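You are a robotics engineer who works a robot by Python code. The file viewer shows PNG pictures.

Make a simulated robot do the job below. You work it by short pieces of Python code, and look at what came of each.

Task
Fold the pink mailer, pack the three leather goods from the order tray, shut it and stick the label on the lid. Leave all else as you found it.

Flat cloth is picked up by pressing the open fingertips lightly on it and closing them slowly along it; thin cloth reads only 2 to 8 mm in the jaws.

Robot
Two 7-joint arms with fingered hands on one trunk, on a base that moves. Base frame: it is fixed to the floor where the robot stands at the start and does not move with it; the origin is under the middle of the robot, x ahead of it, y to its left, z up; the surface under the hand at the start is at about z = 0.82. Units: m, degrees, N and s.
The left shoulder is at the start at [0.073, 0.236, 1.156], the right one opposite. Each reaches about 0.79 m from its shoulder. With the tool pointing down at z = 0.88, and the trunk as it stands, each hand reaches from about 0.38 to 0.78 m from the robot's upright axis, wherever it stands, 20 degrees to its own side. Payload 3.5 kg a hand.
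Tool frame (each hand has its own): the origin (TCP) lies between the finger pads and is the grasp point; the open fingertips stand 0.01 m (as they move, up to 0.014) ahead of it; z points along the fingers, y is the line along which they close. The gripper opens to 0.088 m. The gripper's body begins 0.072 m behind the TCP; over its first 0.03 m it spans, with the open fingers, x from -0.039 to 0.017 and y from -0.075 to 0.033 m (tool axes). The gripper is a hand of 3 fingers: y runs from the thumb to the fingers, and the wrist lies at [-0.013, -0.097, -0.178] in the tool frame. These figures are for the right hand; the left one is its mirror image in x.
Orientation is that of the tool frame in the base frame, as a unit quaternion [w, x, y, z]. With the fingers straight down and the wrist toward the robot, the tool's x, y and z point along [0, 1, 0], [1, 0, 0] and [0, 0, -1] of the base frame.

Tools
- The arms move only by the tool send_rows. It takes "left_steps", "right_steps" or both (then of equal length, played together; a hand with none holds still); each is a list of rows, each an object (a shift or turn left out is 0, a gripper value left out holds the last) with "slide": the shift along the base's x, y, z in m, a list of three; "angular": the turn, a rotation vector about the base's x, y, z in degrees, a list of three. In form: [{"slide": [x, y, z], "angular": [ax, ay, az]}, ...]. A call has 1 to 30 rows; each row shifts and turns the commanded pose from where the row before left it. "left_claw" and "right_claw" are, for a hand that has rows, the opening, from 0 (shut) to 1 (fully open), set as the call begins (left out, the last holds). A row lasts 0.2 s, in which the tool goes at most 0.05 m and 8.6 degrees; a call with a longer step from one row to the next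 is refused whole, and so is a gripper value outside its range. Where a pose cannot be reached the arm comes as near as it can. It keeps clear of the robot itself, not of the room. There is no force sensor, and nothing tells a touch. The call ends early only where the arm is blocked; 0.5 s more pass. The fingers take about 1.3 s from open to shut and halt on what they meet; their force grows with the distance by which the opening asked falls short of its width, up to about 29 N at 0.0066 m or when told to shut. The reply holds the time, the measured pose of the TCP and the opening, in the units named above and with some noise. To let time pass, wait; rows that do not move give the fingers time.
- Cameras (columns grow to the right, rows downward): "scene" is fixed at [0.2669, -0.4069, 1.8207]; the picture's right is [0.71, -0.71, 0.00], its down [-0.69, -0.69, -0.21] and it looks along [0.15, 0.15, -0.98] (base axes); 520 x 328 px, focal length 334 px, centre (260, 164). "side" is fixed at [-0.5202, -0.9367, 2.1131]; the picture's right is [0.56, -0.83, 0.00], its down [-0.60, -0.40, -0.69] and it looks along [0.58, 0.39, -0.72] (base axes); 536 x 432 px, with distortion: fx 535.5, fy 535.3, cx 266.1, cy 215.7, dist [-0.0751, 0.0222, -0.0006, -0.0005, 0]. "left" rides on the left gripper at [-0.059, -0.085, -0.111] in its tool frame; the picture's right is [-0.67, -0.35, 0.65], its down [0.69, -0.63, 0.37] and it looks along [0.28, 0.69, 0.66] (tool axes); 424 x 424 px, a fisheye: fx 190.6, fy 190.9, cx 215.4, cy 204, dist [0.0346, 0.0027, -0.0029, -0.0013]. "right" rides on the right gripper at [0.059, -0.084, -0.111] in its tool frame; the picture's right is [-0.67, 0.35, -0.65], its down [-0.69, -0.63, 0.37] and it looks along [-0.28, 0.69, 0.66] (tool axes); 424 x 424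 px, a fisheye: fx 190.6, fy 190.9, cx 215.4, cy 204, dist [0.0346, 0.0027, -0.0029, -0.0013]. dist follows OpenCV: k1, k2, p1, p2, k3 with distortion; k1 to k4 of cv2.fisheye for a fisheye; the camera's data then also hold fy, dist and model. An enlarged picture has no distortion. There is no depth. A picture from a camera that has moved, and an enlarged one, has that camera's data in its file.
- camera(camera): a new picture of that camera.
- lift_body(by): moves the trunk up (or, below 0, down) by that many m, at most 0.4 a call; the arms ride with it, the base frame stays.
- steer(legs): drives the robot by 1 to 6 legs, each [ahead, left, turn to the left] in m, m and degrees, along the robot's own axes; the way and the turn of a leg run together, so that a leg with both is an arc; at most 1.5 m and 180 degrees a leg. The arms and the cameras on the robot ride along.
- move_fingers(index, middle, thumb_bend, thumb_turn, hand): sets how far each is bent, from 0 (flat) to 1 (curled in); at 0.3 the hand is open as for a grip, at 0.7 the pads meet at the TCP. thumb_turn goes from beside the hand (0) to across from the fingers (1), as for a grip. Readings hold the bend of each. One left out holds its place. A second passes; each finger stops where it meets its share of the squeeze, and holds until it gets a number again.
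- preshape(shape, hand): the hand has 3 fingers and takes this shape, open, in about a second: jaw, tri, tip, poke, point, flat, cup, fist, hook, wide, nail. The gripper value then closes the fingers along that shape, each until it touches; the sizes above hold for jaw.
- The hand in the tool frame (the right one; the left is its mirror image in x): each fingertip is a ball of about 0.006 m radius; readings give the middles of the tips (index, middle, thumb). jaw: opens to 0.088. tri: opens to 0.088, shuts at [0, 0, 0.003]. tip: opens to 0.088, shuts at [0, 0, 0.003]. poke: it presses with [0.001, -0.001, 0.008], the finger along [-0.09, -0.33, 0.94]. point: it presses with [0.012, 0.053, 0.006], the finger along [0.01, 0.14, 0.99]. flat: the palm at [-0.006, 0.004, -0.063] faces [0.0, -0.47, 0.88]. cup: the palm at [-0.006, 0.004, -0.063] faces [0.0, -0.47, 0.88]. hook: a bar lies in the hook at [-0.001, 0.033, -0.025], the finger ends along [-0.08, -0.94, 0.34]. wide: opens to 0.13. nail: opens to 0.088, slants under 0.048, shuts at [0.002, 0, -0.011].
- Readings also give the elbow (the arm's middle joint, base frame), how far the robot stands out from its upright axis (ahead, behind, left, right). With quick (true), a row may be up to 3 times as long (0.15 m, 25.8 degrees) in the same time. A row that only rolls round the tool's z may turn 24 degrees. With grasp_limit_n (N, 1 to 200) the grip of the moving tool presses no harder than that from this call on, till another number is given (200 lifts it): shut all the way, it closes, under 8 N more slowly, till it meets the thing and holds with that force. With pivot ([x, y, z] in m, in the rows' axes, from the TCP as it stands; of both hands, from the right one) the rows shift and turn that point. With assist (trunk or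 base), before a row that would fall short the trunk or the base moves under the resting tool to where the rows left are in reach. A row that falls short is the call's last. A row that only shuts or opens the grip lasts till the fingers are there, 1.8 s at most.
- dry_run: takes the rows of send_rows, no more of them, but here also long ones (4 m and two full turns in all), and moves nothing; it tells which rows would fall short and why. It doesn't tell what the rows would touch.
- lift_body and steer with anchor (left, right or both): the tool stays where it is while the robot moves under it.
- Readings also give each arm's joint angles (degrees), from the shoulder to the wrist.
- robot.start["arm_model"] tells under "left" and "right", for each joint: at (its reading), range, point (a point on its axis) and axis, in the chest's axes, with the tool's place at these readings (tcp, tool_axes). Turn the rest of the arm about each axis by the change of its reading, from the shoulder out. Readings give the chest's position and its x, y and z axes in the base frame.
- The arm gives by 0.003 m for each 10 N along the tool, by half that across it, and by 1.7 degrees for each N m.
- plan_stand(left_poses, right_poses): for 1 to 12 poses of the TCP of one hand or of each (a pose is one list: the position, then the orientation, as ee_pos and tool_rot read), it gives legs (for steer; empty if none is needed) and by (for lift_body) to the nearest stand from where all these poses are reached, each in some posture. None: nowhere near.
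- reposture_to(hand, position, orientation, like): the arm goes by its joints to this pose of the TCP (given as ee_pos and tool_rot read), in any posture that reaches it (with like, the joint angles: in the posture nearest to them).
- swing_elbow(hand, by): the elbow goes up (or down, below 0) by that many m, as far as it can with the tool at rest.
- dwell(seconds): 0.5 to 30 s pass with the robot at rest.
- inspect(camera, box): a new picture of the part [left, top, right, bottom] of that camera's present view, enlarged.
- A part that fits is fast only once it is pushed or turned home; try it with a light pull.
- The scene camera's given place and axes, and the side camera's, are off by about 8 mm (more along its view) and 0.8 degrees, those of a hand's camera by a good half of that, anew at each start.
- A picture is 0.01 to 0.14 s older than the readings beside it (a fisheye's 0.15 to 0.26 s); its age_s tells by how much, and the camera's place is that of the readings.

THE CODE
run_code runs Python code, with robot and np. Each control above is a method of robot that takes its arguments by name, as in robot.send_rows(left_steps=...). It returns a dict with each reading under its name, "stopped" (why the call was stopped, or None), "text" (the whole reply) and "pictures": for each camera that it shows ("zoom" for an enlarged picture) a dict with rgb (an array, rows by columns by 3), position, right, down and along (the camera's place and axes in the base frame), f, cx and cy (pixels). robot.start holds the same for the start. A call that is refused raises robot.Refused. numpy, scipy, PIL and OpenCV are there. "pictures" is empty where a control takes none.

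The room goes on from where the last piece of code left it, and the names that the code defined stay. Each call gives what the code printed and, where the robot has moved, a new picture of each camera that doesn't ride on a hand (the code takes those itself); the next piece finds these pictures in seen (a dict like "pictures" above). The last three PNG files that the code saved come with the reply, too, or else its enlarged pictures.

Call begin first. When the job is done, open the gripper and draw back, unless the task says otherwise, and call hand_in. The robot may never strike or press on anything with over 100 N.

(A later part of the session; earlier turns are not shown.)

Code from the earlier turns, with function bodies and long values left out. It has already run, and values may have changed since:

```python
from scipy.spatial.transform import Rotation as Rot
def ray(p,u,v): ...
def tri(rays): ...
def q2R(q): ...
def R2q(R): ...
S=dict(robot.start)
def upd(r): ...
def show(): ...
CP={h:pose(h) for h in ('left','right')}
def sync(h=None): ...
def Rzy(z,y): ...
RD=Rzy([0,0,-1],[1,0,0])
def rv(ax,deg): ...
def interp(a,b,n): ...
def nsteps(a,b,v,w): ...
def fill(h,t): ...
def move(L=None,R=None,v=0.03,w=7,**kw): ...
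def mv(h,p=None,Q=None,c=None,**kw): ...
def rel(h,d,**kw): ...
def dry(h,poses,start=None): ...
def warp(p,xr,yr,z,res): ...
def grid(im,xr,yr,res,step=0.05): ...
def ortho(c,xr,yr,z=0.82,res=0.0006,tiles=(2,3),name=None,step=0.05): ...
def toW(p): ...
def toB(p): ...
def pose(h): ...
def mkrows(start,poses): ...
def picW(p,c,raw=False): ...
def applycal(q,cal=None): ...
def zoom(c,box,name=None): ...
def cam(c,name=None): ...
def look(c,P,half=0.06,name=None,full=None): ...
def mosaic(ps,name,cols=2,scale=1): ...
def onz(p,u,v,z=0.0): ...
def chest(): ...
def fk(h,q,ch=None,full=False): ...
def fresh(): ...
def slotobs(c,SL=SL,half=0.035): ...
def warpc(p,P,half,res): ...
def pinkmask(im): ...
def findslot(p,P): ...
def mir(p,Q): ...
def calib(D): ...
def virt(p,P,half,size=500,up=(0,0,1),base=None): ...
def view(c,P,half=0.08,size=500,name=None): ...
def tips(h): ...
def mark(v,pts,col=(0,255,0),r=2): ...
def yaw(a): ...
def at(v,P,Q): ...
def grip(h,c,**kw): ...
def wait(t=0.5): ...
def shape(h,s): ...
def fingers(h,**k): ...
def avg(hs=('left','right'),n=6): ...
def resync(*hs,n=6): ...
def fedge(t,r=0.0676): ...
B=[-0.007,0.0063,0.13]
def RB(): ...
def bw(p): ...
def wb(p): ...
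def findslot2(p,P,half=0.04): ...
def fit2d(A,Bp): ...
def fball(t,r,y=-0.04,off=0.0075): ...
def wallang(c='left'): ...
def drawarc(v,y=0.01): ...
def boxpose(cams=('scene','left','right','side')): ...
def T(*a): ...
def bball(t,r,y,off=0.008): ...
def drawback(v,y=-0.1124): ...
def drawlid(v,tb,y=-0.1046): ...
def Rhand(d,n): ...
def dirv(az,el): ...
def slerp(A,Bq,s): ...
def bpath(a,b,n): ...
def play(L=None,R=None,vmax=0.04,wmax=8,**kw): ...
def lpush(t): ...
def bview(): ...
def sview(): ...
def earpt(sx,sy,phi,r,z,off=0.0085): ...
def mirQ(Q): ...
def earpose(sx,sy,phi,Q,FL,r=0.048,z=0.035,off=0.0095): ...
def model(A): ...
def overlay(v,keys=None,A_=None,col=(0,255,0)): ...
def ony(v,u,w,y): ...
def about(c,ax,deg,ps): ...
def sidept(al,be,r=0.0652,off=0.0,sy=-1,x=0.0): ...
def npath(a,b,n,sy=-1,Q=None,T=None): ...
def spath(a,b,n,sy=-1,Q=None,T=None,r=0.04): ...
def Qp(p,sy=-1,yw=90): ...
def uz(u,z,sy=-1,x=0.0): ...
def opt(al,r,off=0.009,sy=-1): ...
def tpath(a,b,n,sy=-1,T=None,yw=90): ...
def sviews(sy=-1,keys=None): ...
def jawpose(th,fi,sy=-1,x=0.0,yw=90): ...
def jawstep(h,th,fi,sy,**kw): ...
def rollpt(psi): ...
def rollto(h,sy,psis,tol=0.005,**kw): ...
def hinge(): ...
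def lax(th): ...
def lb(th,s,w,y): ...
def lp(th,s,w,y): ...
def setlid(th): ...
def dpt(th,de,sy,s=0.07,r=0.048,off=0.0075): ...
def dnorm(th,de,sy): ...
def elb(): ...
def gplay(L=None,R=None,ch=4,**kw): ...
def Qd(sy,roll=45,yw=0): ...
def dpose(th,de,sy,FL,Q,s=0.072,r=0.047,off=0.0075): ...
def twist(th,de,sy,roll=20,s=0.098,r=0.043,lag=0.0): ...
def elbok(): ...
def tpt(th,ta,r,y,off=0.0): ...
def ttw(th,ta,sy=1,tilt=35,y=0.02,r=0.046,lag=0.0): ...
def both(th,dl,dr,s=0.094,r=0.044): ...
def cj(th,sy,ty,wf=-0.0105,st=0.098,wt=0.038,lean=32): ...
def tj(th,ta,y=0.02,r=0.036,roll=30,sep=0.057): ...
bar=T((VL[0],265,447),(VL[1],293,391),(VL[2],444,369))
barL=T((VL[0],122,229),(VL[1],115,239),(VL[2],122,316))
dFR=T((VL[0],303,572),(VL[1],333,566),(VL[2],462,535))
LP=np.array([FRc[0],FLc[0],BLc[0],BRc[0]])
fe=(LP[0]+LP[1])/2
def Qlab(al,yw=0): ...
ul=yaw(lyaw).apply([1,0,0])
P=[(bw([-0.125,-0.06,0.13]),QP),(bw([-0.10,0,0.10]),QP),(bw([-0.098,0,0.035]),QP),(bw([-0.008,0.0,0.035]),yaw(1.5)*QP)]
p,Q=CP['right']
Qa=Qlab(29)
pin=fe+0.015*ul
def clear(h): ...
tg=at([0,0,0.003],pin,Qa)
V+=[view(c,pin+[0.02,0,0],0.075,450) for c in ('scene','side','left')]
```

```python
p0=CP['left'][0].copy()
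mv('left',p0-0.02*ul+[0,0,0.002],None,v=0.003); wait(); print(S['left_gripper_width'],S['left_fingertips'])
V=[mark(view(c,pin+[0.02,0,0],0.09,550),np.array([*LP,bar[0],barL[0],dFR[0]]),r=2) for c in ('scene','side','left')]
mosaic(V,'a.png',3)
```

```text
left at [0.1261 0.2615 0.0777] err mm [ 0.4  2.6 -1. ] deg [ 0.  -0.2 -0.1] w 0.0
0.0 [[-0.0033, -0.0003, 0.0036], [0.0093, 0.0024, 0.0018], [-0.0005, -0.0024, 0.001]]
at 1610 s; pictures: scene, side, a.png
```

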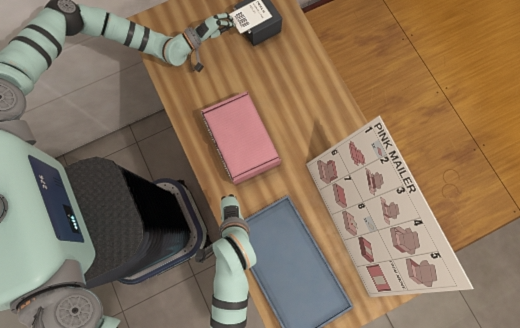

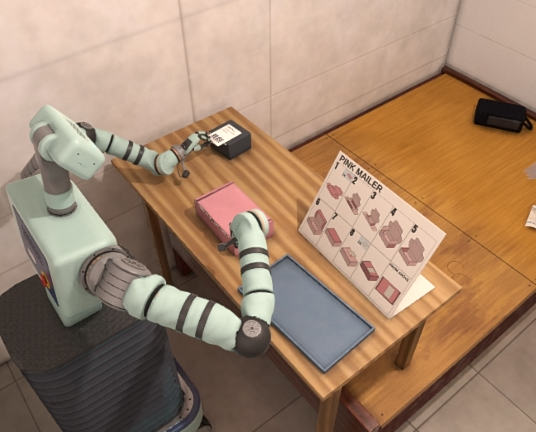

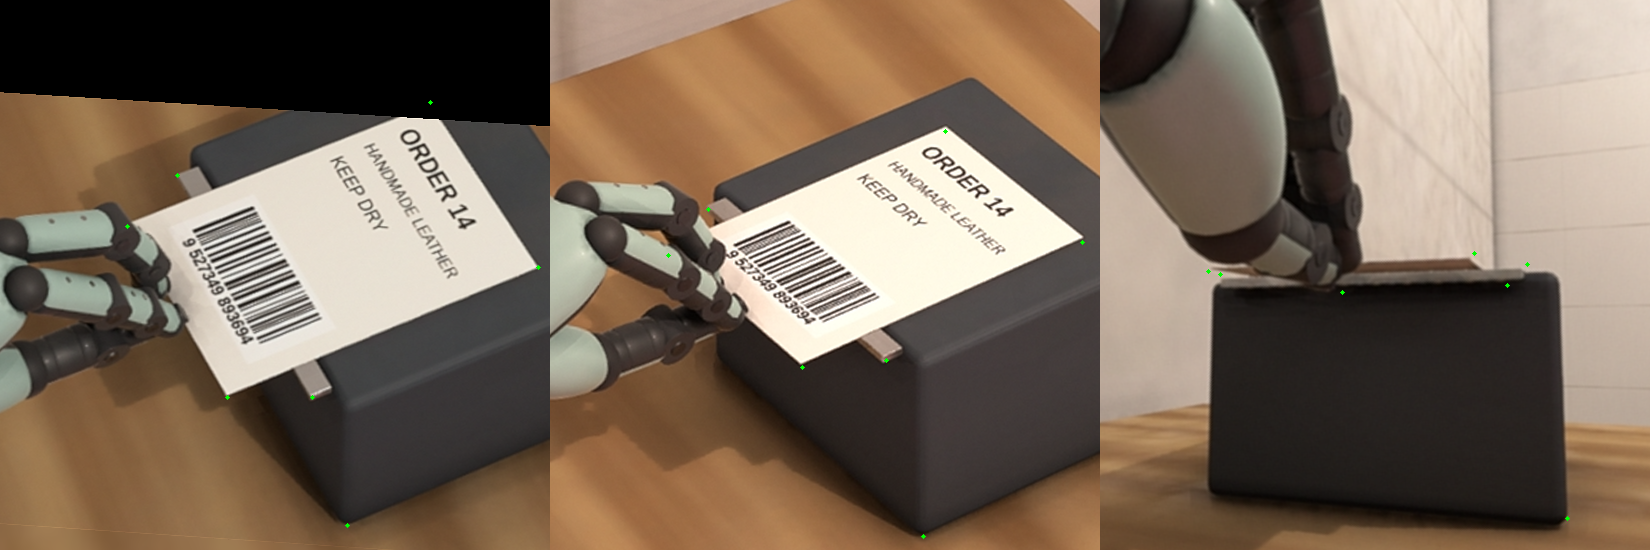

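```python
mv('left',p0-0.03*ul,None,v=0.005,quiet=True); grip('left',0.3,grasp_limit_n=200); wait()
Qa=Qlab(26); pin=fe+0.0175*ul; pin[2]=0.0755; pin[1]-=0.0015; tg=at([0,0,0.003],pin,Qa)
mv('left',tg[0]-0.032*ul,Qa,w=2,quiet=True); print(clear('left'))
mv('left',*tg,v=0.006); 
grip('left',0.0); wait(); print(S['left_gripper_width'],S['left_fingertips'],tips('left').round(4))
V=[view(c,pin+[0.02,0,0],0.075,450) for c in ('scene','side','left')]
p0=CP['left'][0].copy()
mv('left',p0+[0,0,0.008],None,v=0.002); wait(); print(S['left_gripper_width'],S['left_fingertips'],tips('left').round(4))
V+=[view(c,pin+[0.02,0,0],0.075,450) for c in ('scene','side','left')]
mosaic(V,'a.png',3)
```

```text
0.03275092654509984
left at [0.1489 0.2618 0.0776] err mm [0.9 2.6 0.8] deg [-0.2  0.  -0.1] w 0.0252
0.0 [[-0.0054, 0.0044, 0.0019], [0.0104, 0.0059, 0.004], [-0.0006, -0.0041, 0.0019]] [[0.1523 0.2561 0.082 ]
 [0.1536 0.2721 0.0825]
 [0.1483 0.2606 0.0743]]
left at [0.1495 0.259  0.0871] err mm [ 1.5 -0.2  2.3] deg [ 0.  -0.7 -0.1] w 0.0
0.0 [[-0.0054, 0.0044, 0.0019], [0.0099, 0.0051, 0.0034], [-0.0006, -0.0041, 0.0019]] [[0.1534 0.2539 0.09  ]
 [0.1539 0.2693 0.09  ]
 [0.1495 0.2584 0.0823]]
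at 1618 s; pictures: scene, side, a.png
```

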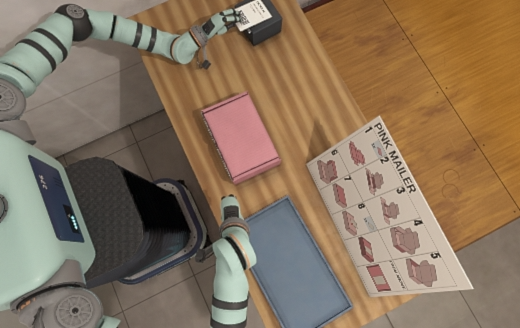

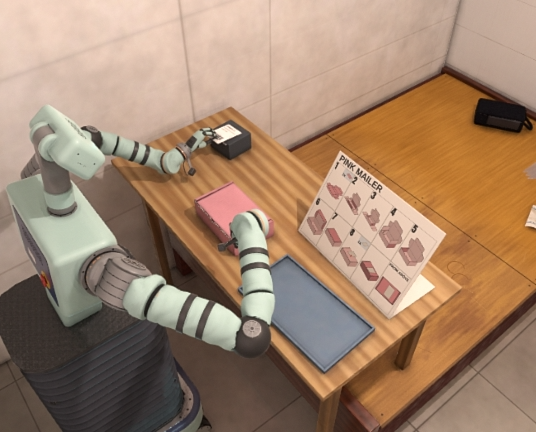

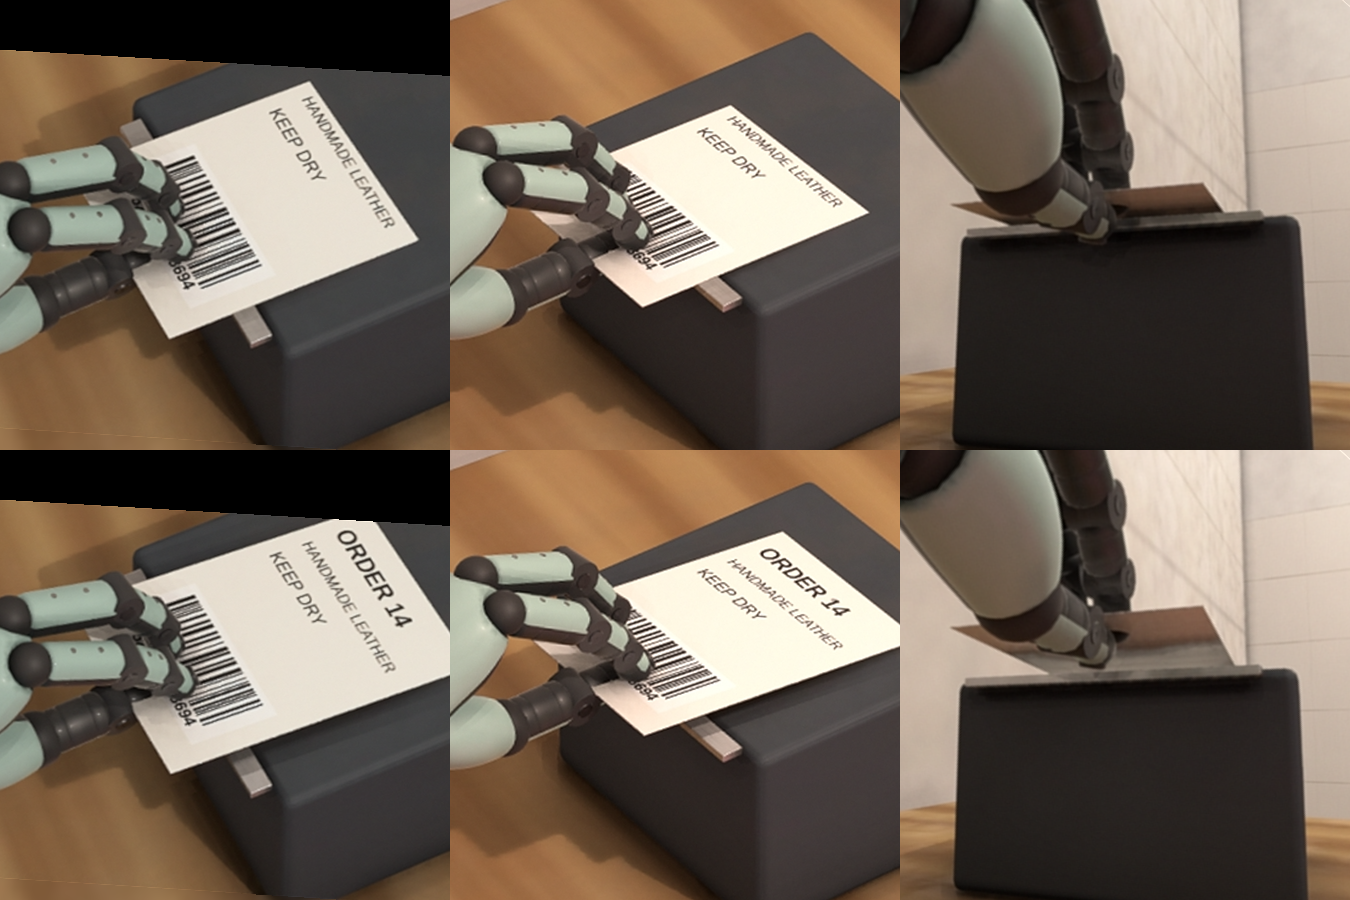

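```python
mv('left',p0+[0,0,0.03],None,v=0.005,quiet=True)
mv('left',p0+[-0.01,0,0.06],None,v=0.007); wait(); print(S['left_gripper_width'],S['left_fingertips'])
c0=CP['left'][0]+[0.04,0,-0.01]
V=[view(c,c0,0.09,600) for c in ('scene','side','left')]
mosaic(V,'a.png',3)
```

```text
left at [0.1388 0.2612 0.1385] err mm [0.7 2.  1.7] deg [-0.2 -0.2  0. ] w 0.0
0.0 [[-0.0051, 0.0045, 0.0016], [0.0098, 0.0033, 0.0031], [-0.0007, -0.0033, 0.0022]]
at 1621 s; pictures: scene, side, a.png
```

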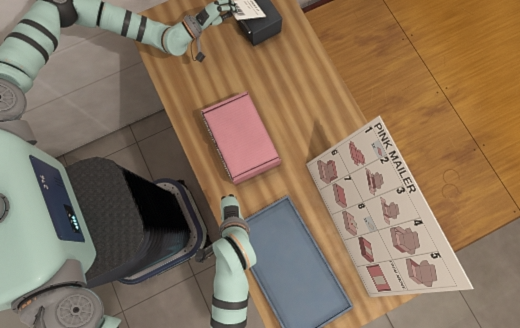

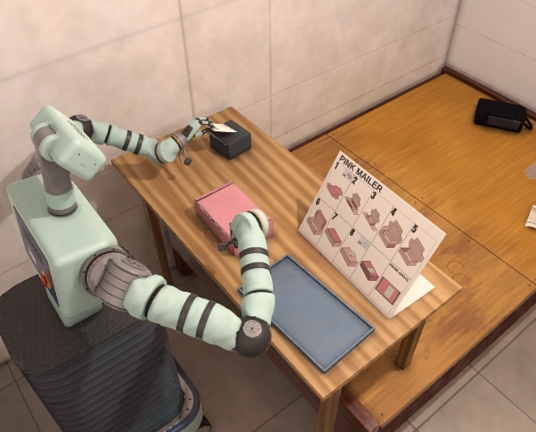

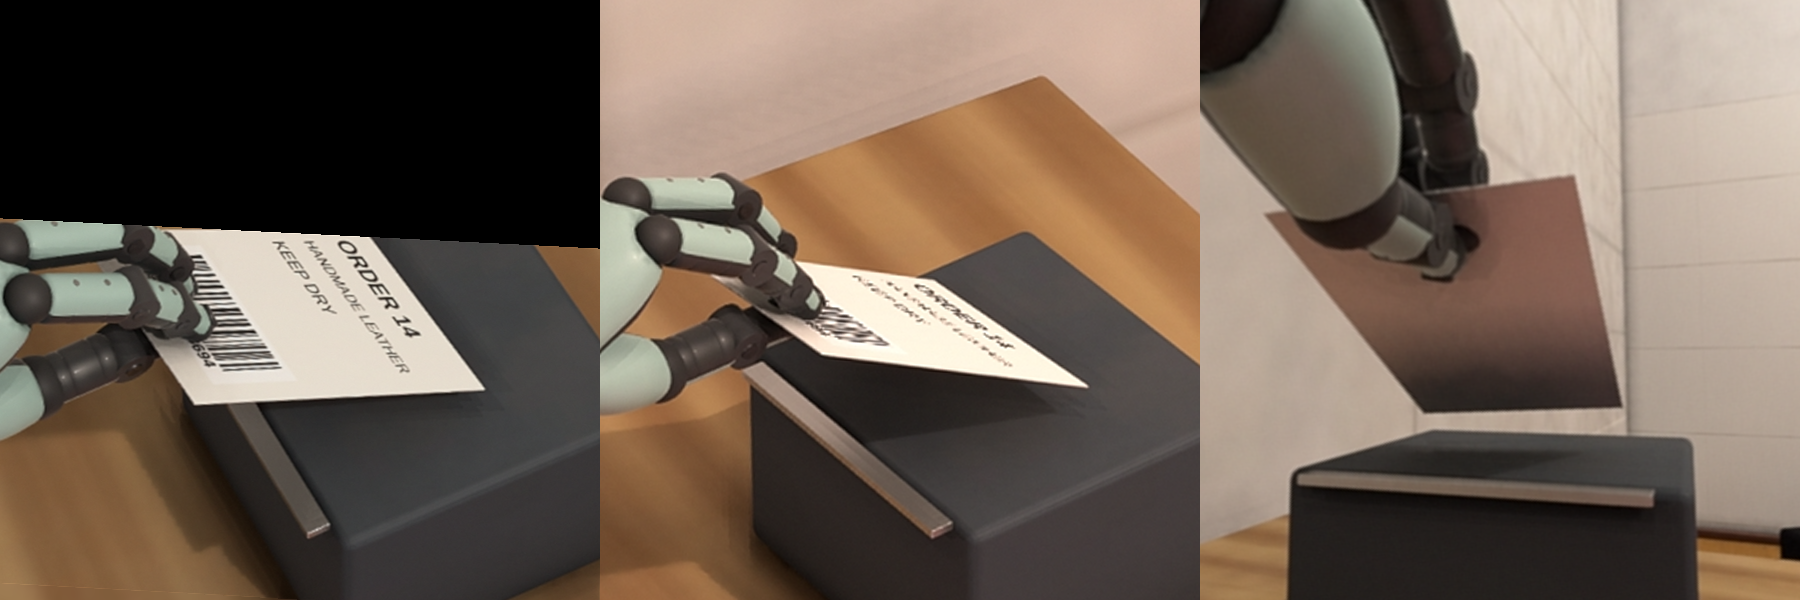

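```python
a=T((V[0],194,404),(V[1],224,356),(V[2],375,176)); b=T((V[0],484,389),(V[1],489,387),(V[2],422,406)); c=T((V[1],321,278),(V[2],225,412))
print(a,b,c)
from scipy.optimize import least_squares
LW,LL=0.0755,0.114
LC=np.array([[-LL/2,-LW/2,0],[-LL/2,LW/2,0],[LL/2,LW/2,0],[LL/2,-LW/2,0]])  # FR FL BL BR
def fitlab(obs,x0):
    def f(x):
        P=Rot.from_rotvec(x[3:]).apply(LC)+x[:3]; r=[]
        for v,k,u,w in obs:
            o,d=ray(v,u,w); d=d/np.linalg.norm(d); e=P[k]-o; r+=list(e-d*(e@d))
        return np.array(r)
    s=least_squares(f,x0); print('label fit rms mm',(np.sqrt(np.mean(s.fun**2)*3)*1000).round(2)); return s.x[:3],Rot.from_rotvec(s.x[3:])
obs=[(V[0],0,194,404),(V[0],3,484,389),(V[1],0,224,356),(V[1],3,489,387),(V[1],2,321,278),(V[2],0,375,176),(V[2],1,66,213),(V[2],3,422,406),(V[2],2,225,412)]
lpw,lQ=fitlab(obs,np.r_[c0,0,0.5,0]); print(lpw,lQ.as_euler('ZYX',degrees=True))
p,Q=CP['left']; LT=(Q.inv().apply(lpw-p),Q.inv()*lQ); print('in tool',LT[0],LT[1].as_matrix().round(2))
def labpose(pitch,dz=0.0,xf=None,y=-0.0195):
    R=RB()*rv([0,1,0],pitch); far=bw([LL/2+0.001 if xf is None else xf,y,0.0695+dz]); cen=far-R.apply([LL/2,0,0])
    Qh=R*LT[1].inv(); return (cen-Qh.apply(LT[0]),Qh)
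for pt in (25,20,15,12,9):
    p_,Q_=labpose(pt); print(pt,wb(p_).round(4),'wrist',(p_+Q_.apply([0.013,-0.097,-0.178])).round(3),'cam',wb(p_+Q_.apply([-0.059,-0.084,-0.111])).round(3),'thumbbase',wb(p_+Q_.apply([0,-0.042,-0.05])).round(3),dry('left',[labpose(28,0.04),labpose(pt)]).split('\n')[0][:150])
```

```text
(array([0.1299, 0.2229, 0.1472]), array([0.6, 0.3, 0.5])) (array([0.2276, 0.2313, 0.0924]), array([1.2, 0.6, 1.1])) (array([0.2152, 0.3056, 0.0905]), array([1.8, 1.8]))
label fit rms mm 1.5
[0.1737 0.2645 0.1182] [ 6.0459 29.2733 -2.8153]
in tool [ 0.0026 -0.0009  0.0405] [[ 0.02  1.    0.06]
 [-0.06 -0.06  1.  ]
 [ 1.   -0.03  0.06]]
25 [-0.031  -0.021   0.1094] wrist [-0.239 -0.064  0.086] cam [-0.168 -0.072  0.07 ] thumbbase [-0.093 -0.017  0.089] every row is in reach
20 [-0.0341 -0.021   0.1015] wrist [-0.239 -0.064  0.061] cam [-0.167 -0.072  0.05 ] thumbbase [-0.094 -0.017  0.076] every row is in reach
15 [-0.0366 -0.021   0.0933] wrist [-0.237 -0.064  0.036] cam [-0.165 -0.072  0.031] thumbbase [-0.094 -0.017  0.062] every row is in reach
12 [-0.0377 -0.021   0.0883] wrist [-0.235 -0.064  0.021] cam [-0.162 -0.072  0.019] thumbbase [-0.093 -0.017  0.055] every row is in reach
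9 [-0.0385 -0.021   0.0833] wrist [-0.232 -0.064  0.006] cam [-0.159 -0.072  0.008] thumbbase [-0.092 -0.017  0.047] every row is in reach
at 1621 s; pictures: scene, side
```

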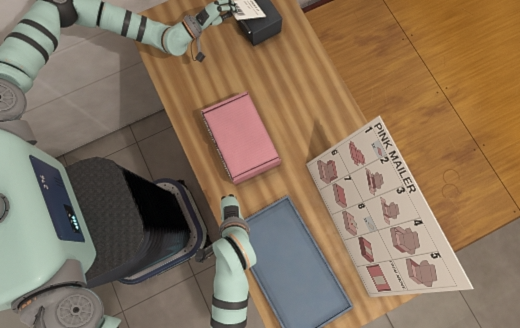

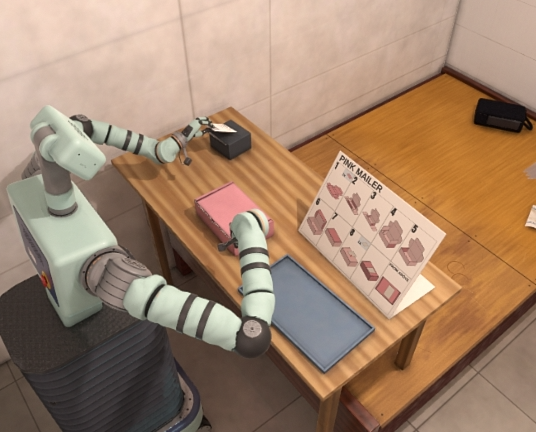

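```python
gplay(L=interp(CP['left'],(np.array([0.04,0.24,0.17]),Qa),5),ch=3)
t1=labpose(25,0.06)
gplay(L=interp(CP['left'],(t1[0]+[0.0,0.14,0.0],t1[1]),8),ch=3); print(elb())
gplay(L=interp(CP['left'],t1,6),ch=3); print(elb(),S['left_joint angles'])
gplay(L=interp(CP['left'],labpose(22,0.022),5),ch=2); wait(); print(elb(),S['left_joint angles'],S['left_fingertips'])
def labnow(): p,Q=CP['left']; return p+Q.apply(LT[0])+(Q*LT[1]).apply(LC)
TG=bw(LC+[0.0005,-0.0195,0.070])
V=[view(c,bw([0,-0.01,0.08]),0.13,700) for c in ('scene','side')]
mosaic([mark(overlay(v,['lid','front']),labnow(),(255,0,0),2) for v in V],'a.png',2)
```

```text
left at [0.0412 0.2407 0.1715] err mm [1.2 0.7 1.5] deg [-0.2 -0.2  0. ] w 0.0
left at [-0.0396  0.0499  0.1687] err mm [-0.8  0.5 -0.7] deg [-0.1 -0.3  0.2] w 0.0
{'left': array([-0.296,  0.351,  0.215]), 'right': array([-0.317, -0.592,  0.286])}
left at [-0.0392 -0.0898  0.1706] err mm [-0.4  0.8  1.2] deg [-0.1 -0.4  0. ] w 0.0
{'left': array([-0.249,  0.224,  0.157]), 'right': array([-0.317, -0.592,  0.286])} [53.1, 29.2, -75.1, 115.2, -21.5, -106.7, 119.4]
left at [-0.0396 -0.0892  0.1266] err mm [ 1.2  1.3 -0.1] deg [-0.1 -0.  -0. ] w 0.0
{'left': array([-0.263,  0.221,  0.141]), 'right': array([-0.317, -0.592,  0.286])} [50.5, 27.9, -79.7, 107.8, -29.2, -106.4, 126.9] [[-0.0051, 0.0045, 0.0016], [0.0098, 0.0033, 0.0031], [-0.0007, -0.0033, 0.0022]]
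at 1632 s; pictures: scene, side, a.png
```

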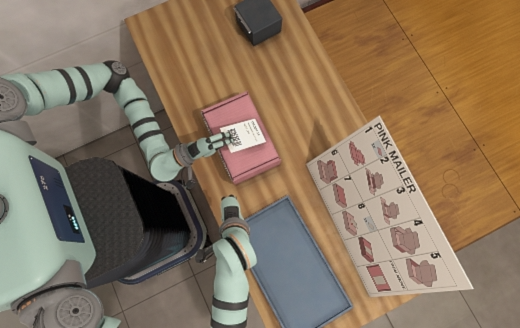

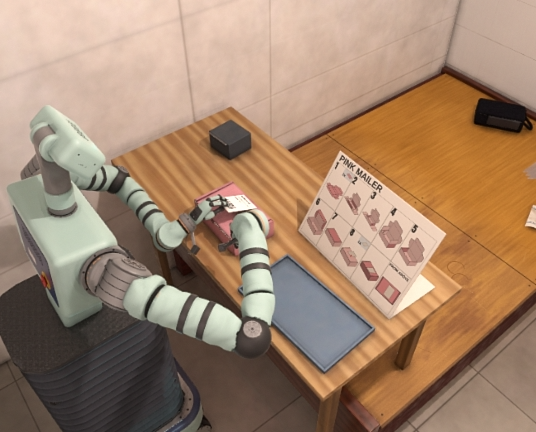

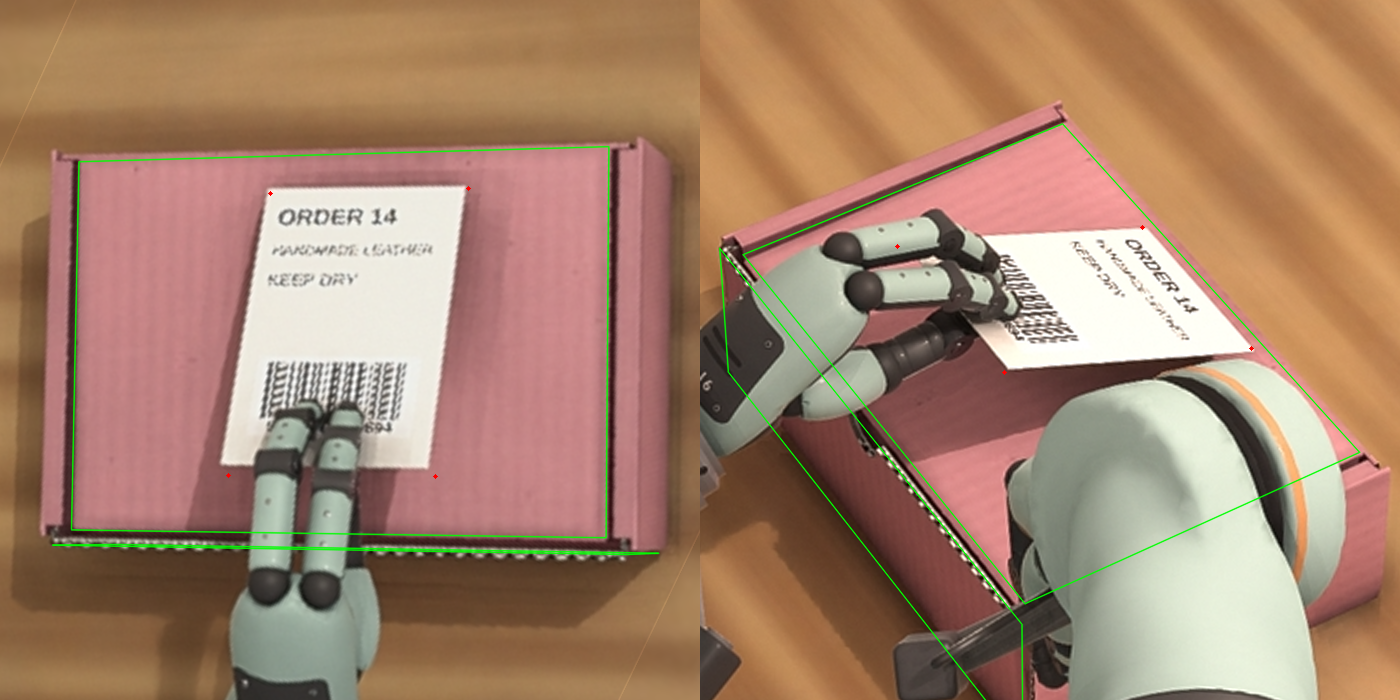

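```python
obs=[(V[0],0,429,468),(V[0],1,221,465),(V[0],2,267,187),(V[0],3,468,186),(V[1],0,309,369),(V[1],2,449,228),(V[1],3,554,350)]
lpw,lQ=fitlab(obs,np.r_[labnow().mean(0),0,0.4,0]); print(wb(lpw),(RB().inv()*lQ).as_euler('ZYX',degrees=True))
p,Q=CP['left']; LT=(Q.inv().apply(lpw-p),Q.inv()*lQ)
gplay(L=[labpose(20,0.012,xf=0.0575),labpose(18.5,0.006,xf=0.0575),labpose(18,0.002,xf=0.0575)],ch=1,vmax=0.004,wmax=2); wait()
Qr=RB()*rv([0,1,0],5)*yaw(80)*RD
FRs=np.array(S['right_fingertips']); cR=FRs.mean(0); print(FRs)
P=[at(cR,bw([0.03,-0.13,0.14]),Qr),at(cR,bw([0.044,-0.0195,0.11]),Qr),at(cR,bw([0.044,-0.0195,0.072]),Qr)]
print(dry('right',P).split('\n')[0])
gplay(R=interp(CP['right'],P[0],8)); gplay(R=interp(CP['right'],P[1],5)); wait(); print(elb())
V=[view(c,bw([0,-0.01,0.08]),0.1,550) for c in ('scene','side','left','right')]
mosaic([mark(v,TG,(0,255,0),2) for v in V],'a.png',2)
```

```text
label fit rms mm 0.7
[ 0.008  -0.0177  0.1109] [-0.5181 23.2841  0.8443]
left at [-0.048  -0.0919  0.1023] err mm [-1.2  0.7  1.2] deg [ 0.  -0.1 -0. ] w 0.0
[[ 0.0052  0.0004  0.0019]
 [-0.0095  0.0007  0.0018]
 [-0.0013  0.0037  0.0001]]
every row is in reach
right at [ 0.0205 -0.2012  0.1421] err mm [1.8 0.4 0.7] deg [ 0.5 -0.  -0.1] w 0.0
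right at [ 0.0345 -0.0907  0.1123] err mm [0.3 0.6 0.9] deg [ 0.4 -0.  -0.1] w 0.0
{'left': array([-0.274,  0.21 ,  0.124]), 'right': array([-0.182, -0.371,  0.265])}
at 1641 s; pictures: scene, side, a.png
```

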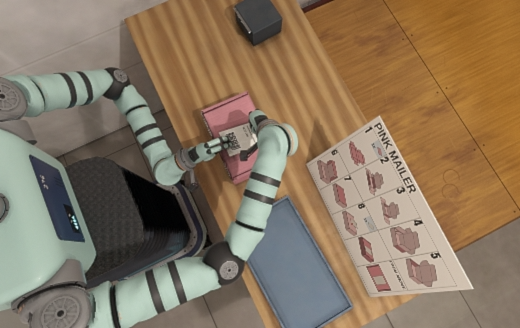

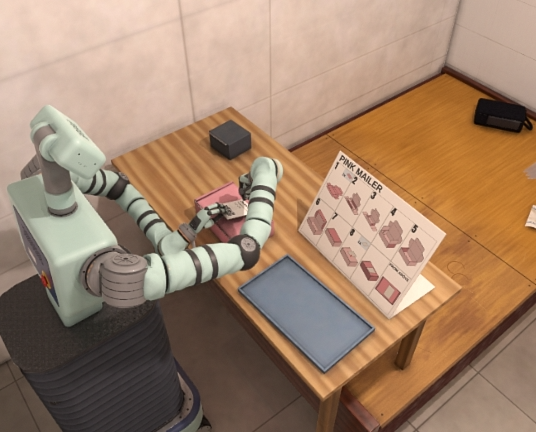

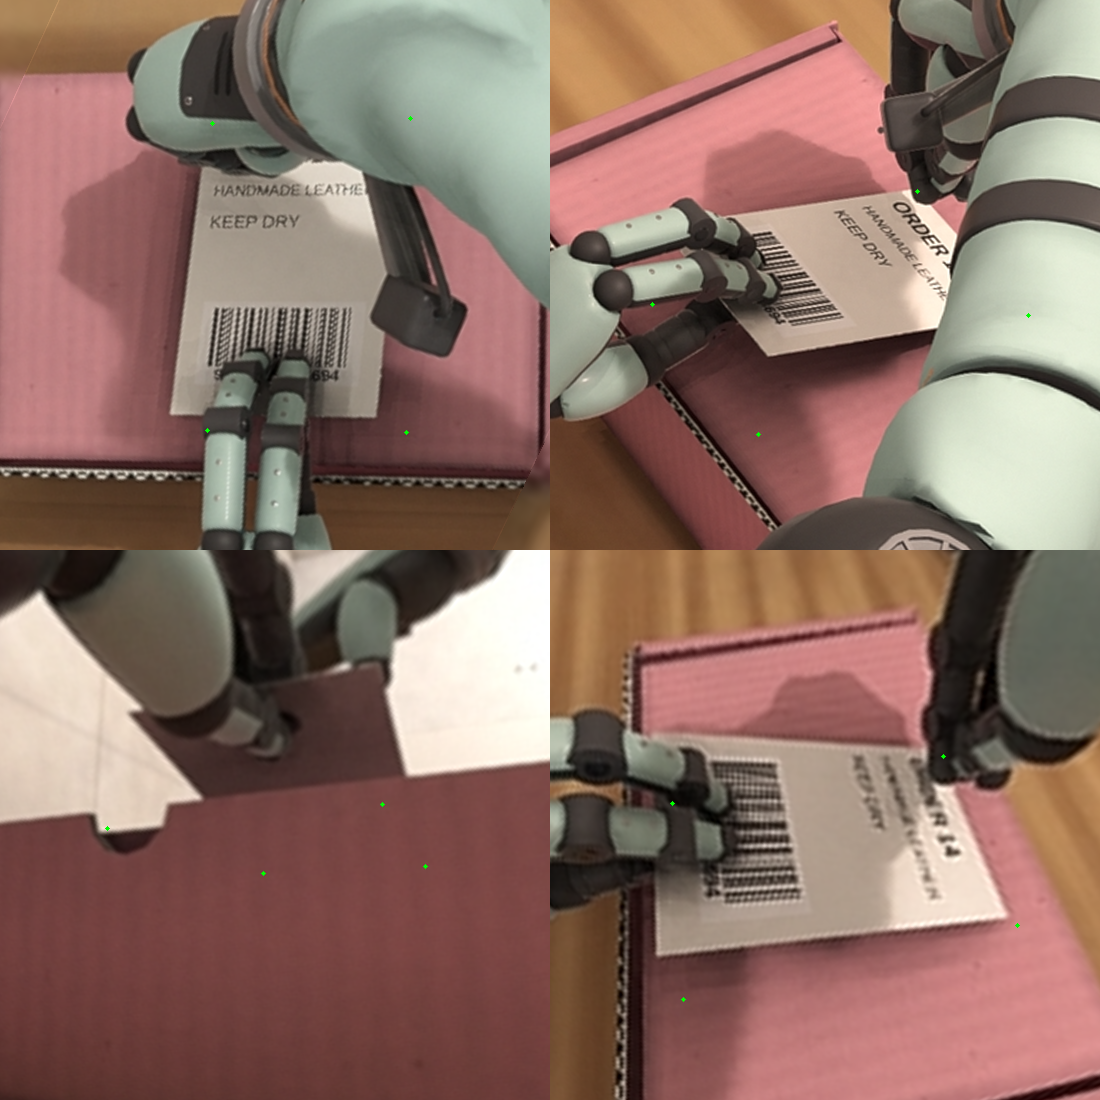

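```python
rel('right',[0,0,0.015],quiet=True)
shape('right','poke'); ftp=np.array(S['right_fingertips']); print(ftp,S['right_bend'])
PK=ftp[np.argmax(ftp[:,2])]; resync('right',n=3)
mv('right',*at(PK,bw([0.052,-0.0195,0.09]),Qr),v=0.008); wait(); print(wb(tips('right')).round(4))
V=[view(c,bw([0.03,-0.02,0.08]),0.06,500) for c in ('side','right')]
mv('right',*at(PK,bw([0.052,-0.0195,0.0795]),Qr),v=0.003,quiet=True)
mv('right',*at(PK,bw([0.052,-0.0195,0.076]),Qr),v=0.002); wait(); print(wb(tips('right')).round(4))
V+=[view(c,bw([0.03,-0.02,0.08]),0.06,500) for c in ('side','right')]
mosaic([mark(v,TG,(0,255,0),2) for v in V],'a.png',2)
```

```text
[[ 0.0024  0.0013  0.0031]
 [-0.0081 -0.0029 -0.0393]
 [ 0.0054 -0.0017 -0.0336]] [0.71, 0.93, 1.0, 1.0]
right resync mm [-0.1  1.7  0.8] sd [0. 0. 0.]
right at [ 0.0463 -0.091   0.0919] err mm [-0.3  1.  -1. ] deg [-0.2 -0.1  0. ] w 0.0
[[ 0.0524 -0.0204  0.0895]
 [ 0.0656 -0.0263  0.1309]
 [ 0.0521 -0.0228  0.1264]]
right at [ 0.0472 -0.091   0.0803] err mm [0.6 1.  1.4] deg [ 0.2 -0.3 -0.1] w 0.0
[[ 0.0534 -0.0192  0.0787]
 [ 0.0658 -0.0245  0.1188]
 [ 0.0523 -0.021   0.1142]]
at 1649 s; pictures: scene, side, a.png
```

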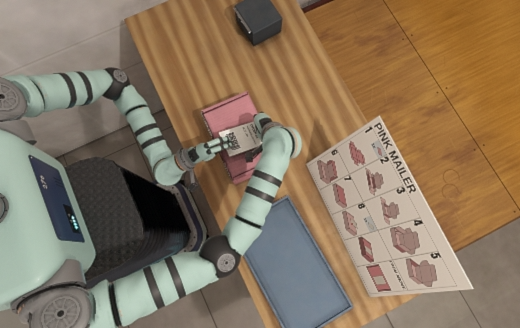

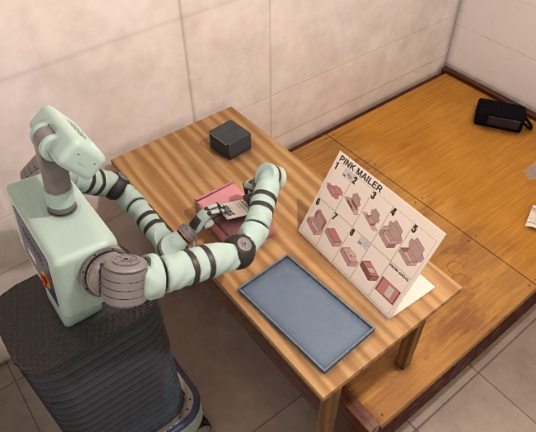

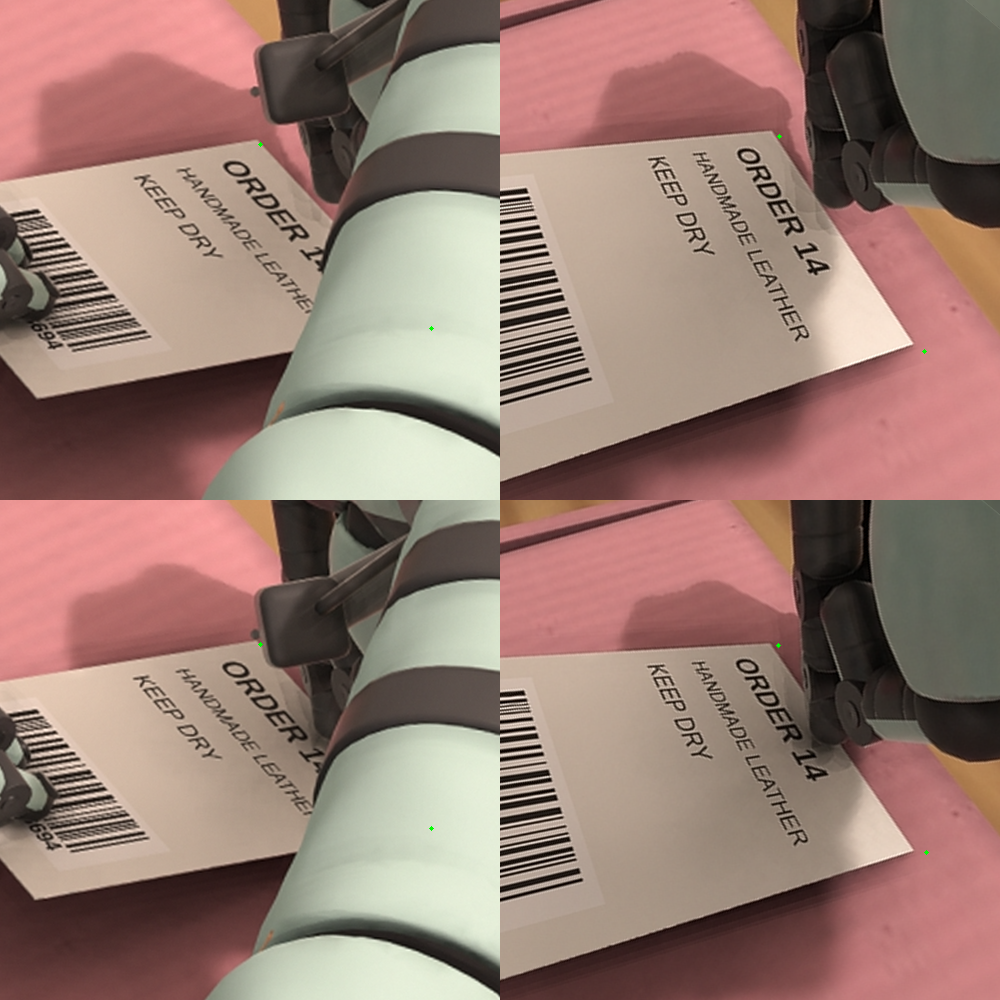

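```python
print(B, PK, TG)
show()
```

```text
[-0.0075, -0.07, -0.8] [0.0024 0.0013 0.0031] [[-0.0648 -0.1265  0.07  ]
 [-0.0637 -0.051   0.07  ]
 [ 0.0502 -0.0526  0.07  ]
 [ 0.0492 -0.128   0.07  ]]
left [-0.0478 -0.0905  0.1017] x [0.04 1.   0.04] y [ 0.23 -0.05  0.97] z [ 0.97 -0.03 -0.23] w 0.0 jaw 
   j [48.2, 25.1, -82.8, 100.1, -36.4, -109.1, 134.4] elb [0.2582, 0.1895, 0.9435]
right [ 0.0473 -0.0909  0.0803] x [-0.98  0.19  0.08] y [ 0.19  0.98 -0.01] z [-0.08  0.   -1.  ] w 0.0 poke 
   j [75.5, 21.7, -49.3, 54.1, 112.3, -81.5, -18.2] elb [0.1621, -0.3783, 1.0731]
t 1649.2 stopped None base [-0.0892, -0.0204, -18.8] chest [-0.0806, -0.0221, 1.1582]
at 1649 s; pictures: none, as the robot has not moved
```

```python
P=bw([0,-0.0195,0.08])
vs=[view(c,P,0.12,500) for c in ('scene','side','left','right')]
for v in vs[:2]: mark(v,TG)
mosaic(vs,'a.png')
print(tips('left'),tips('right'),CP['left'][0],CP['right'][0]); print(labnow())
```

```text
[[-0.0454 -0.0949  0.1047]
 [-0.0436 -0.081   0.1046]
 [-0.0465 -0.0911  0.098 ]] [[ 0.0457 -0.0899  0.0787]
 [ 0.058  -0.0955  0.1188]
 [ 0.0445 -0.0917  0.1142]] [-0.0467 -0.0927  0.1011] [ 0.0466 -0.092   0.0789]
[[-0.0592 -0.1265  0.1067]
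 [-0.0582 -0.051   0.1067]
 [ 0.0502 -0.0526  0.0715]
 [ 0.0492 -0.128   0.0715]]
at 1649 s; pictures: a.png
```

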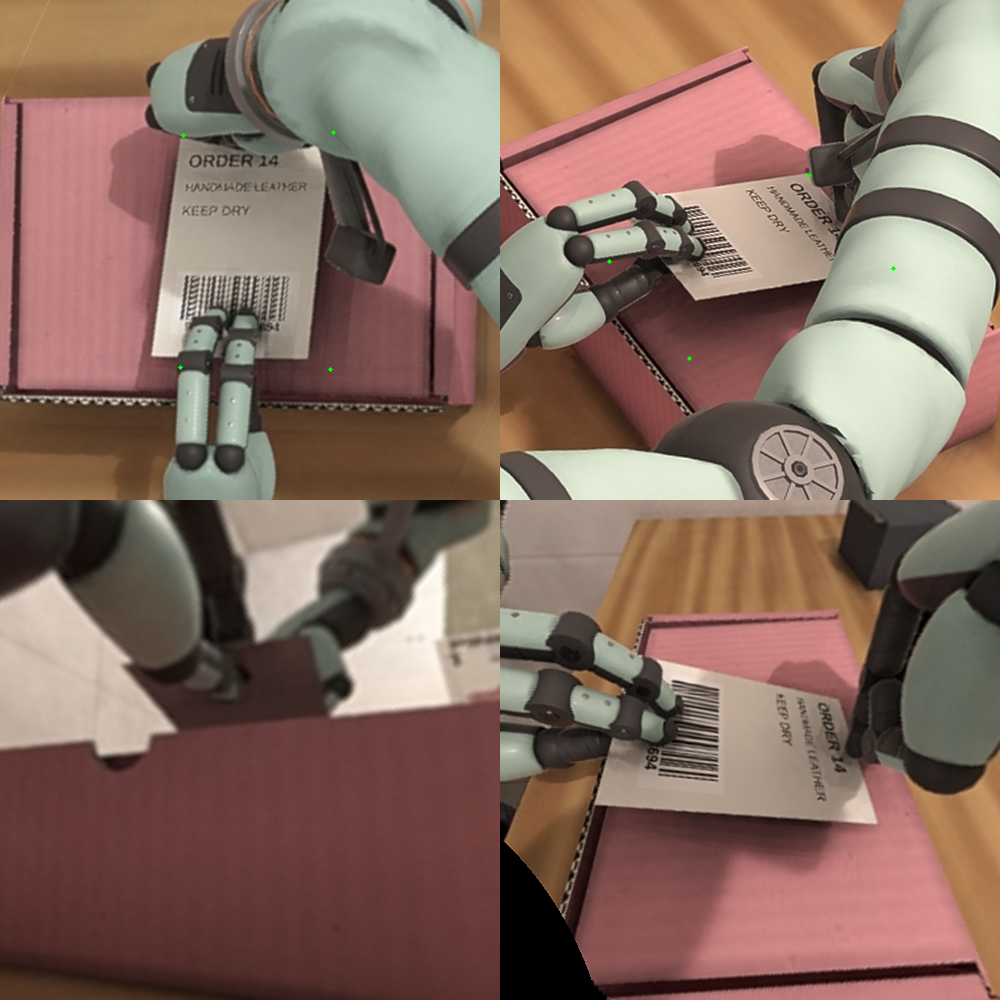

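```python
p,Q=CP['left']
play(L=[(p+np.array([0,0,0.001*k]),Q) for k in (1,2,3,4)]+[(p+np.array([0,0,0.004]),Q)],lc=0.12)
wait(0.5)
vs=[view(c,P,0.12,500) for c in ('scene','side','left','right')]
for v in vs[:2]: mark(v,TG)
mosaic(vs,'a.png'); show(); print(tips('left'),tips('right'))
```

```text
left at [-0.0464 -0.0913  0.1059] err mm [0.3 1.4 0.8] deg [-0.  -0.  -0.1] w 0.0106
left [-0.0463 -0.0914  0.106 ] x [0.04 1.   0.04] y [ 0.23 -0.05  0.97] z [ 0.97 -0.03 -0.23] w 0.0107 jaw 
   j [48.5, 25.1, -82.4, 100.7, -36.2, -109.0, 133.7] elb [0.261, 0.1843, 0.9468]
right [ 0.0471 -0.0912  0.0804] x [-0.98  0.19  0.09] y [ 0.19  0.98 -0.01] z [-0.09  0.   -1.  ] w 0.0 poke 
   j [75.5, 21.7, -49.4, 54.1, 112.3, -81.6, -18.2] elb [0.1621, -0.3783, 1.0731]
t 1651.8 stopped None base [-0.0892, -0.0204, -18.8] chest [-0.0807, -0.0222, 1.1581]
[[-0.0405 -0.0964  0.1161]
 [-0.04   -0.0825  0.1162]
 [-0.0468 -0.0914  0.0941]] [[ 0.0454 -0.091   0.0779]
 [ 0.0579 -0.0957  0.1189]
 [ 0.0449 -0.0937  0.1148]]
at 1652 s; pictures: scene, side, a.png
```

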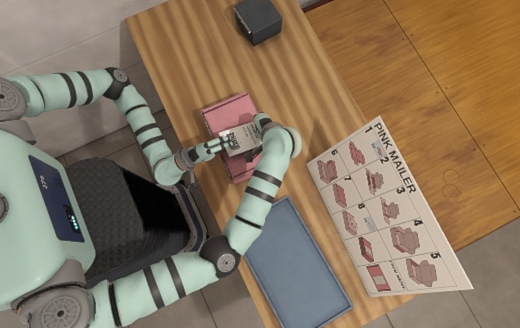

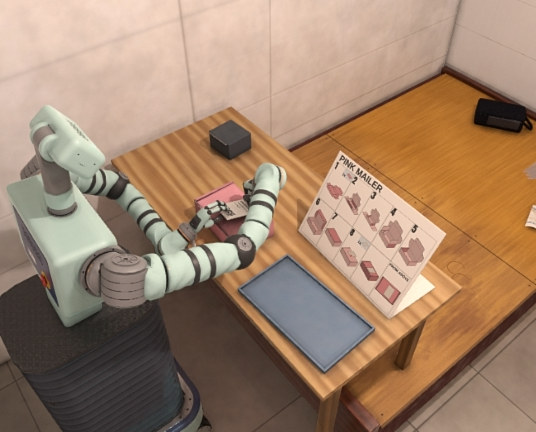

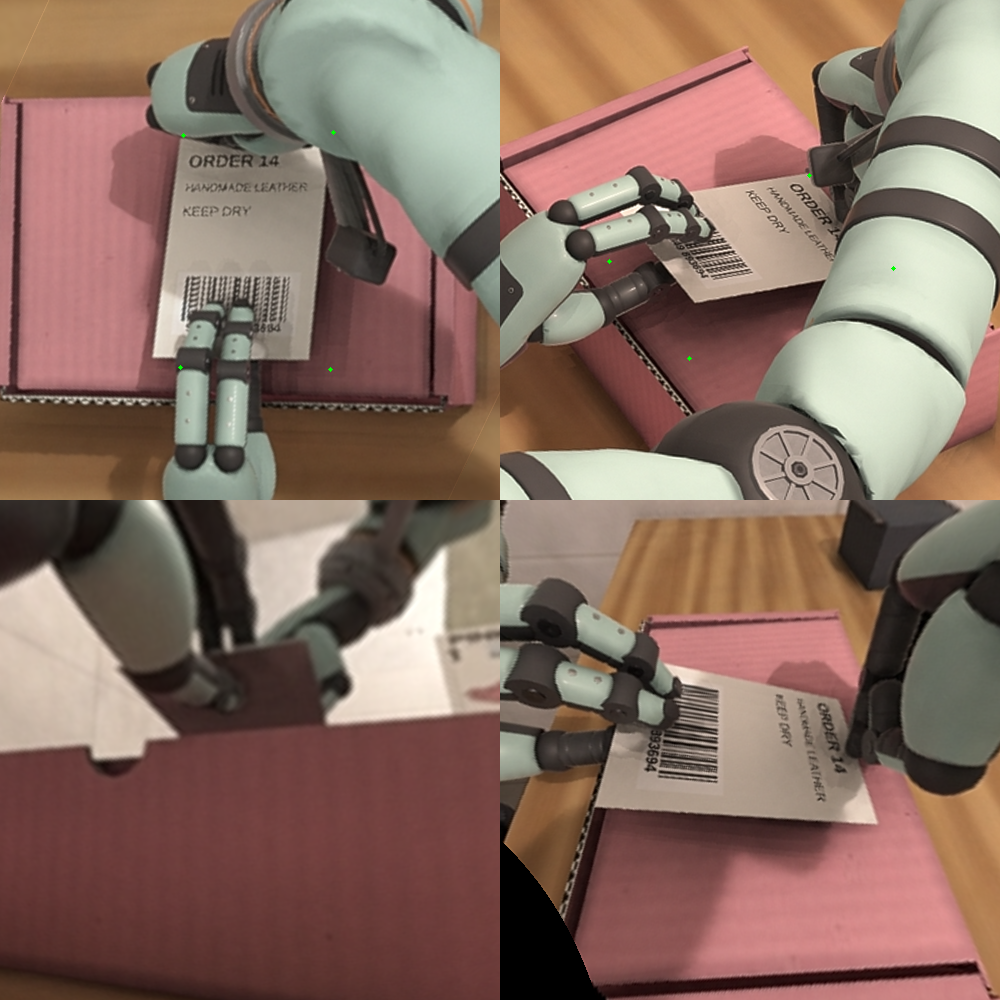

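```python
p,Q=CP['left']
play(L=[(p+np.array([-0.003*k,0,0.0002*k]),Q) for k in range(1,13)])
wait(0.5)
vs=[view(c,P,0.12,500) for c in ('scene','side','left','right')]
for v in vs[:2]: mark(v,TG)
mosaic(vs,'a.png'); show(); print(tips('left'),tips('right'))
```

```text
left at [-0.0834 -0.0899  0.1085] err mm [-0.7  2.8  1. ] deg [ 0.   0.  -0.1] w 0.0098
left [-0.0834 -0.0897  0.1086] x [0.04 1.   0.04] y [ 0.23 -0.05  0.97] z [ 0.97 -0.03 -0.23] w 0.0098 jaw 
   j [45.6, 25.4, -84.1, 106.4, -37.5, -112.9, 131.3] elb [0.2505, 0.194, 0.9361]
right [ 0.0469 -0.0932  0.0811] x [-0.98  0.19  0.09] y [ 0.19  0.98 -0.01] z [-0.09  0.   -1.  ] w 0.0 poke 
   j [75.4, 21.9, -49.4, 54.5, 112.1, -81.5, -18.0] elb [0.1659, -0.3769, 1.074]
t 1655.2 stopped None base [-0.0892, -0.0204, -18.8] chest [-0.0803, -0.0222, 1.1579]
[[-0.0776 -0.0947  0.1187]
 [-0.0771 -0.0808  0.1188]
 [-0.0833 -0.0893  0.0959]] [[ 0.0445 -0.0915  0.0786]
 [ 0.0576 -0.0976  0.1196]
 [ 0.0446 -0.0956  0.1155]]
at 1655 s; pictures: scene, side, a.png
```

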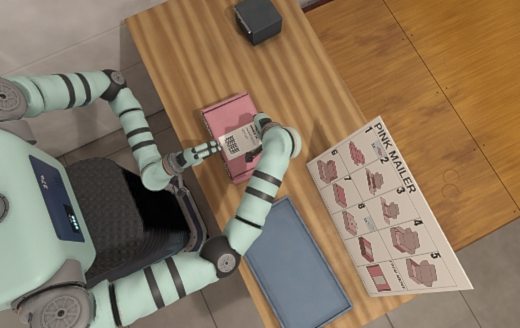

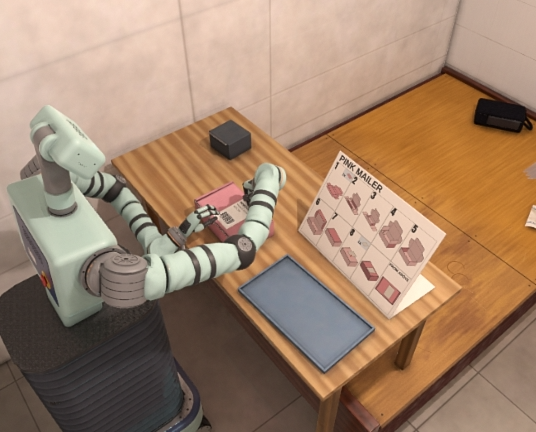

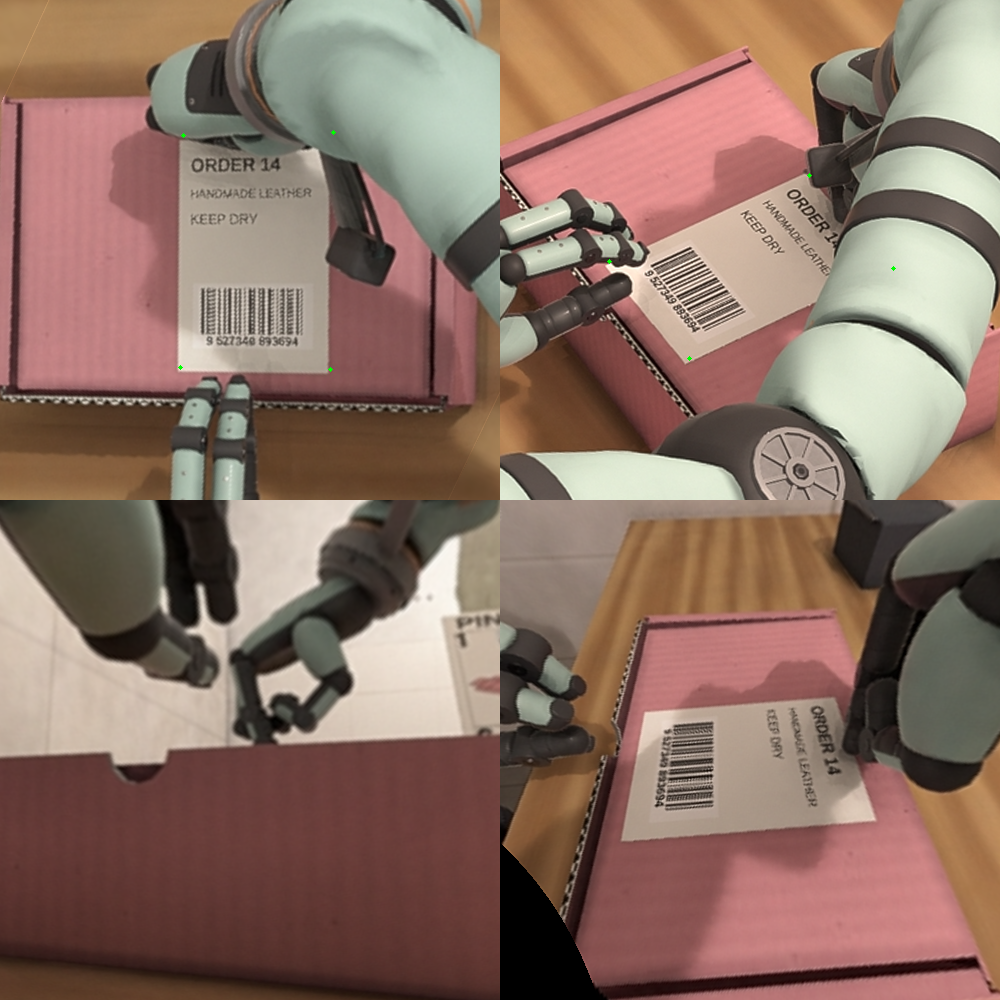

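```python
p,Q=CP['left']
path=[(p+np.array([-0.005,0,0.03]),Q),(p+np.array([-0.005,0.05,0.08]),Q),(p+np.array([0.0,0.16,0.12]),Q)]
print(dry('left',path))
```

```text
every row is in reach
left fingertips at the last pose, as now bent (base frame): [[0.399, -0.012, 1.059], [0.403, 0.002, 1.059], [0.395, -0.004, 1.036]]
at 1655 s; pictures: scene, side
```

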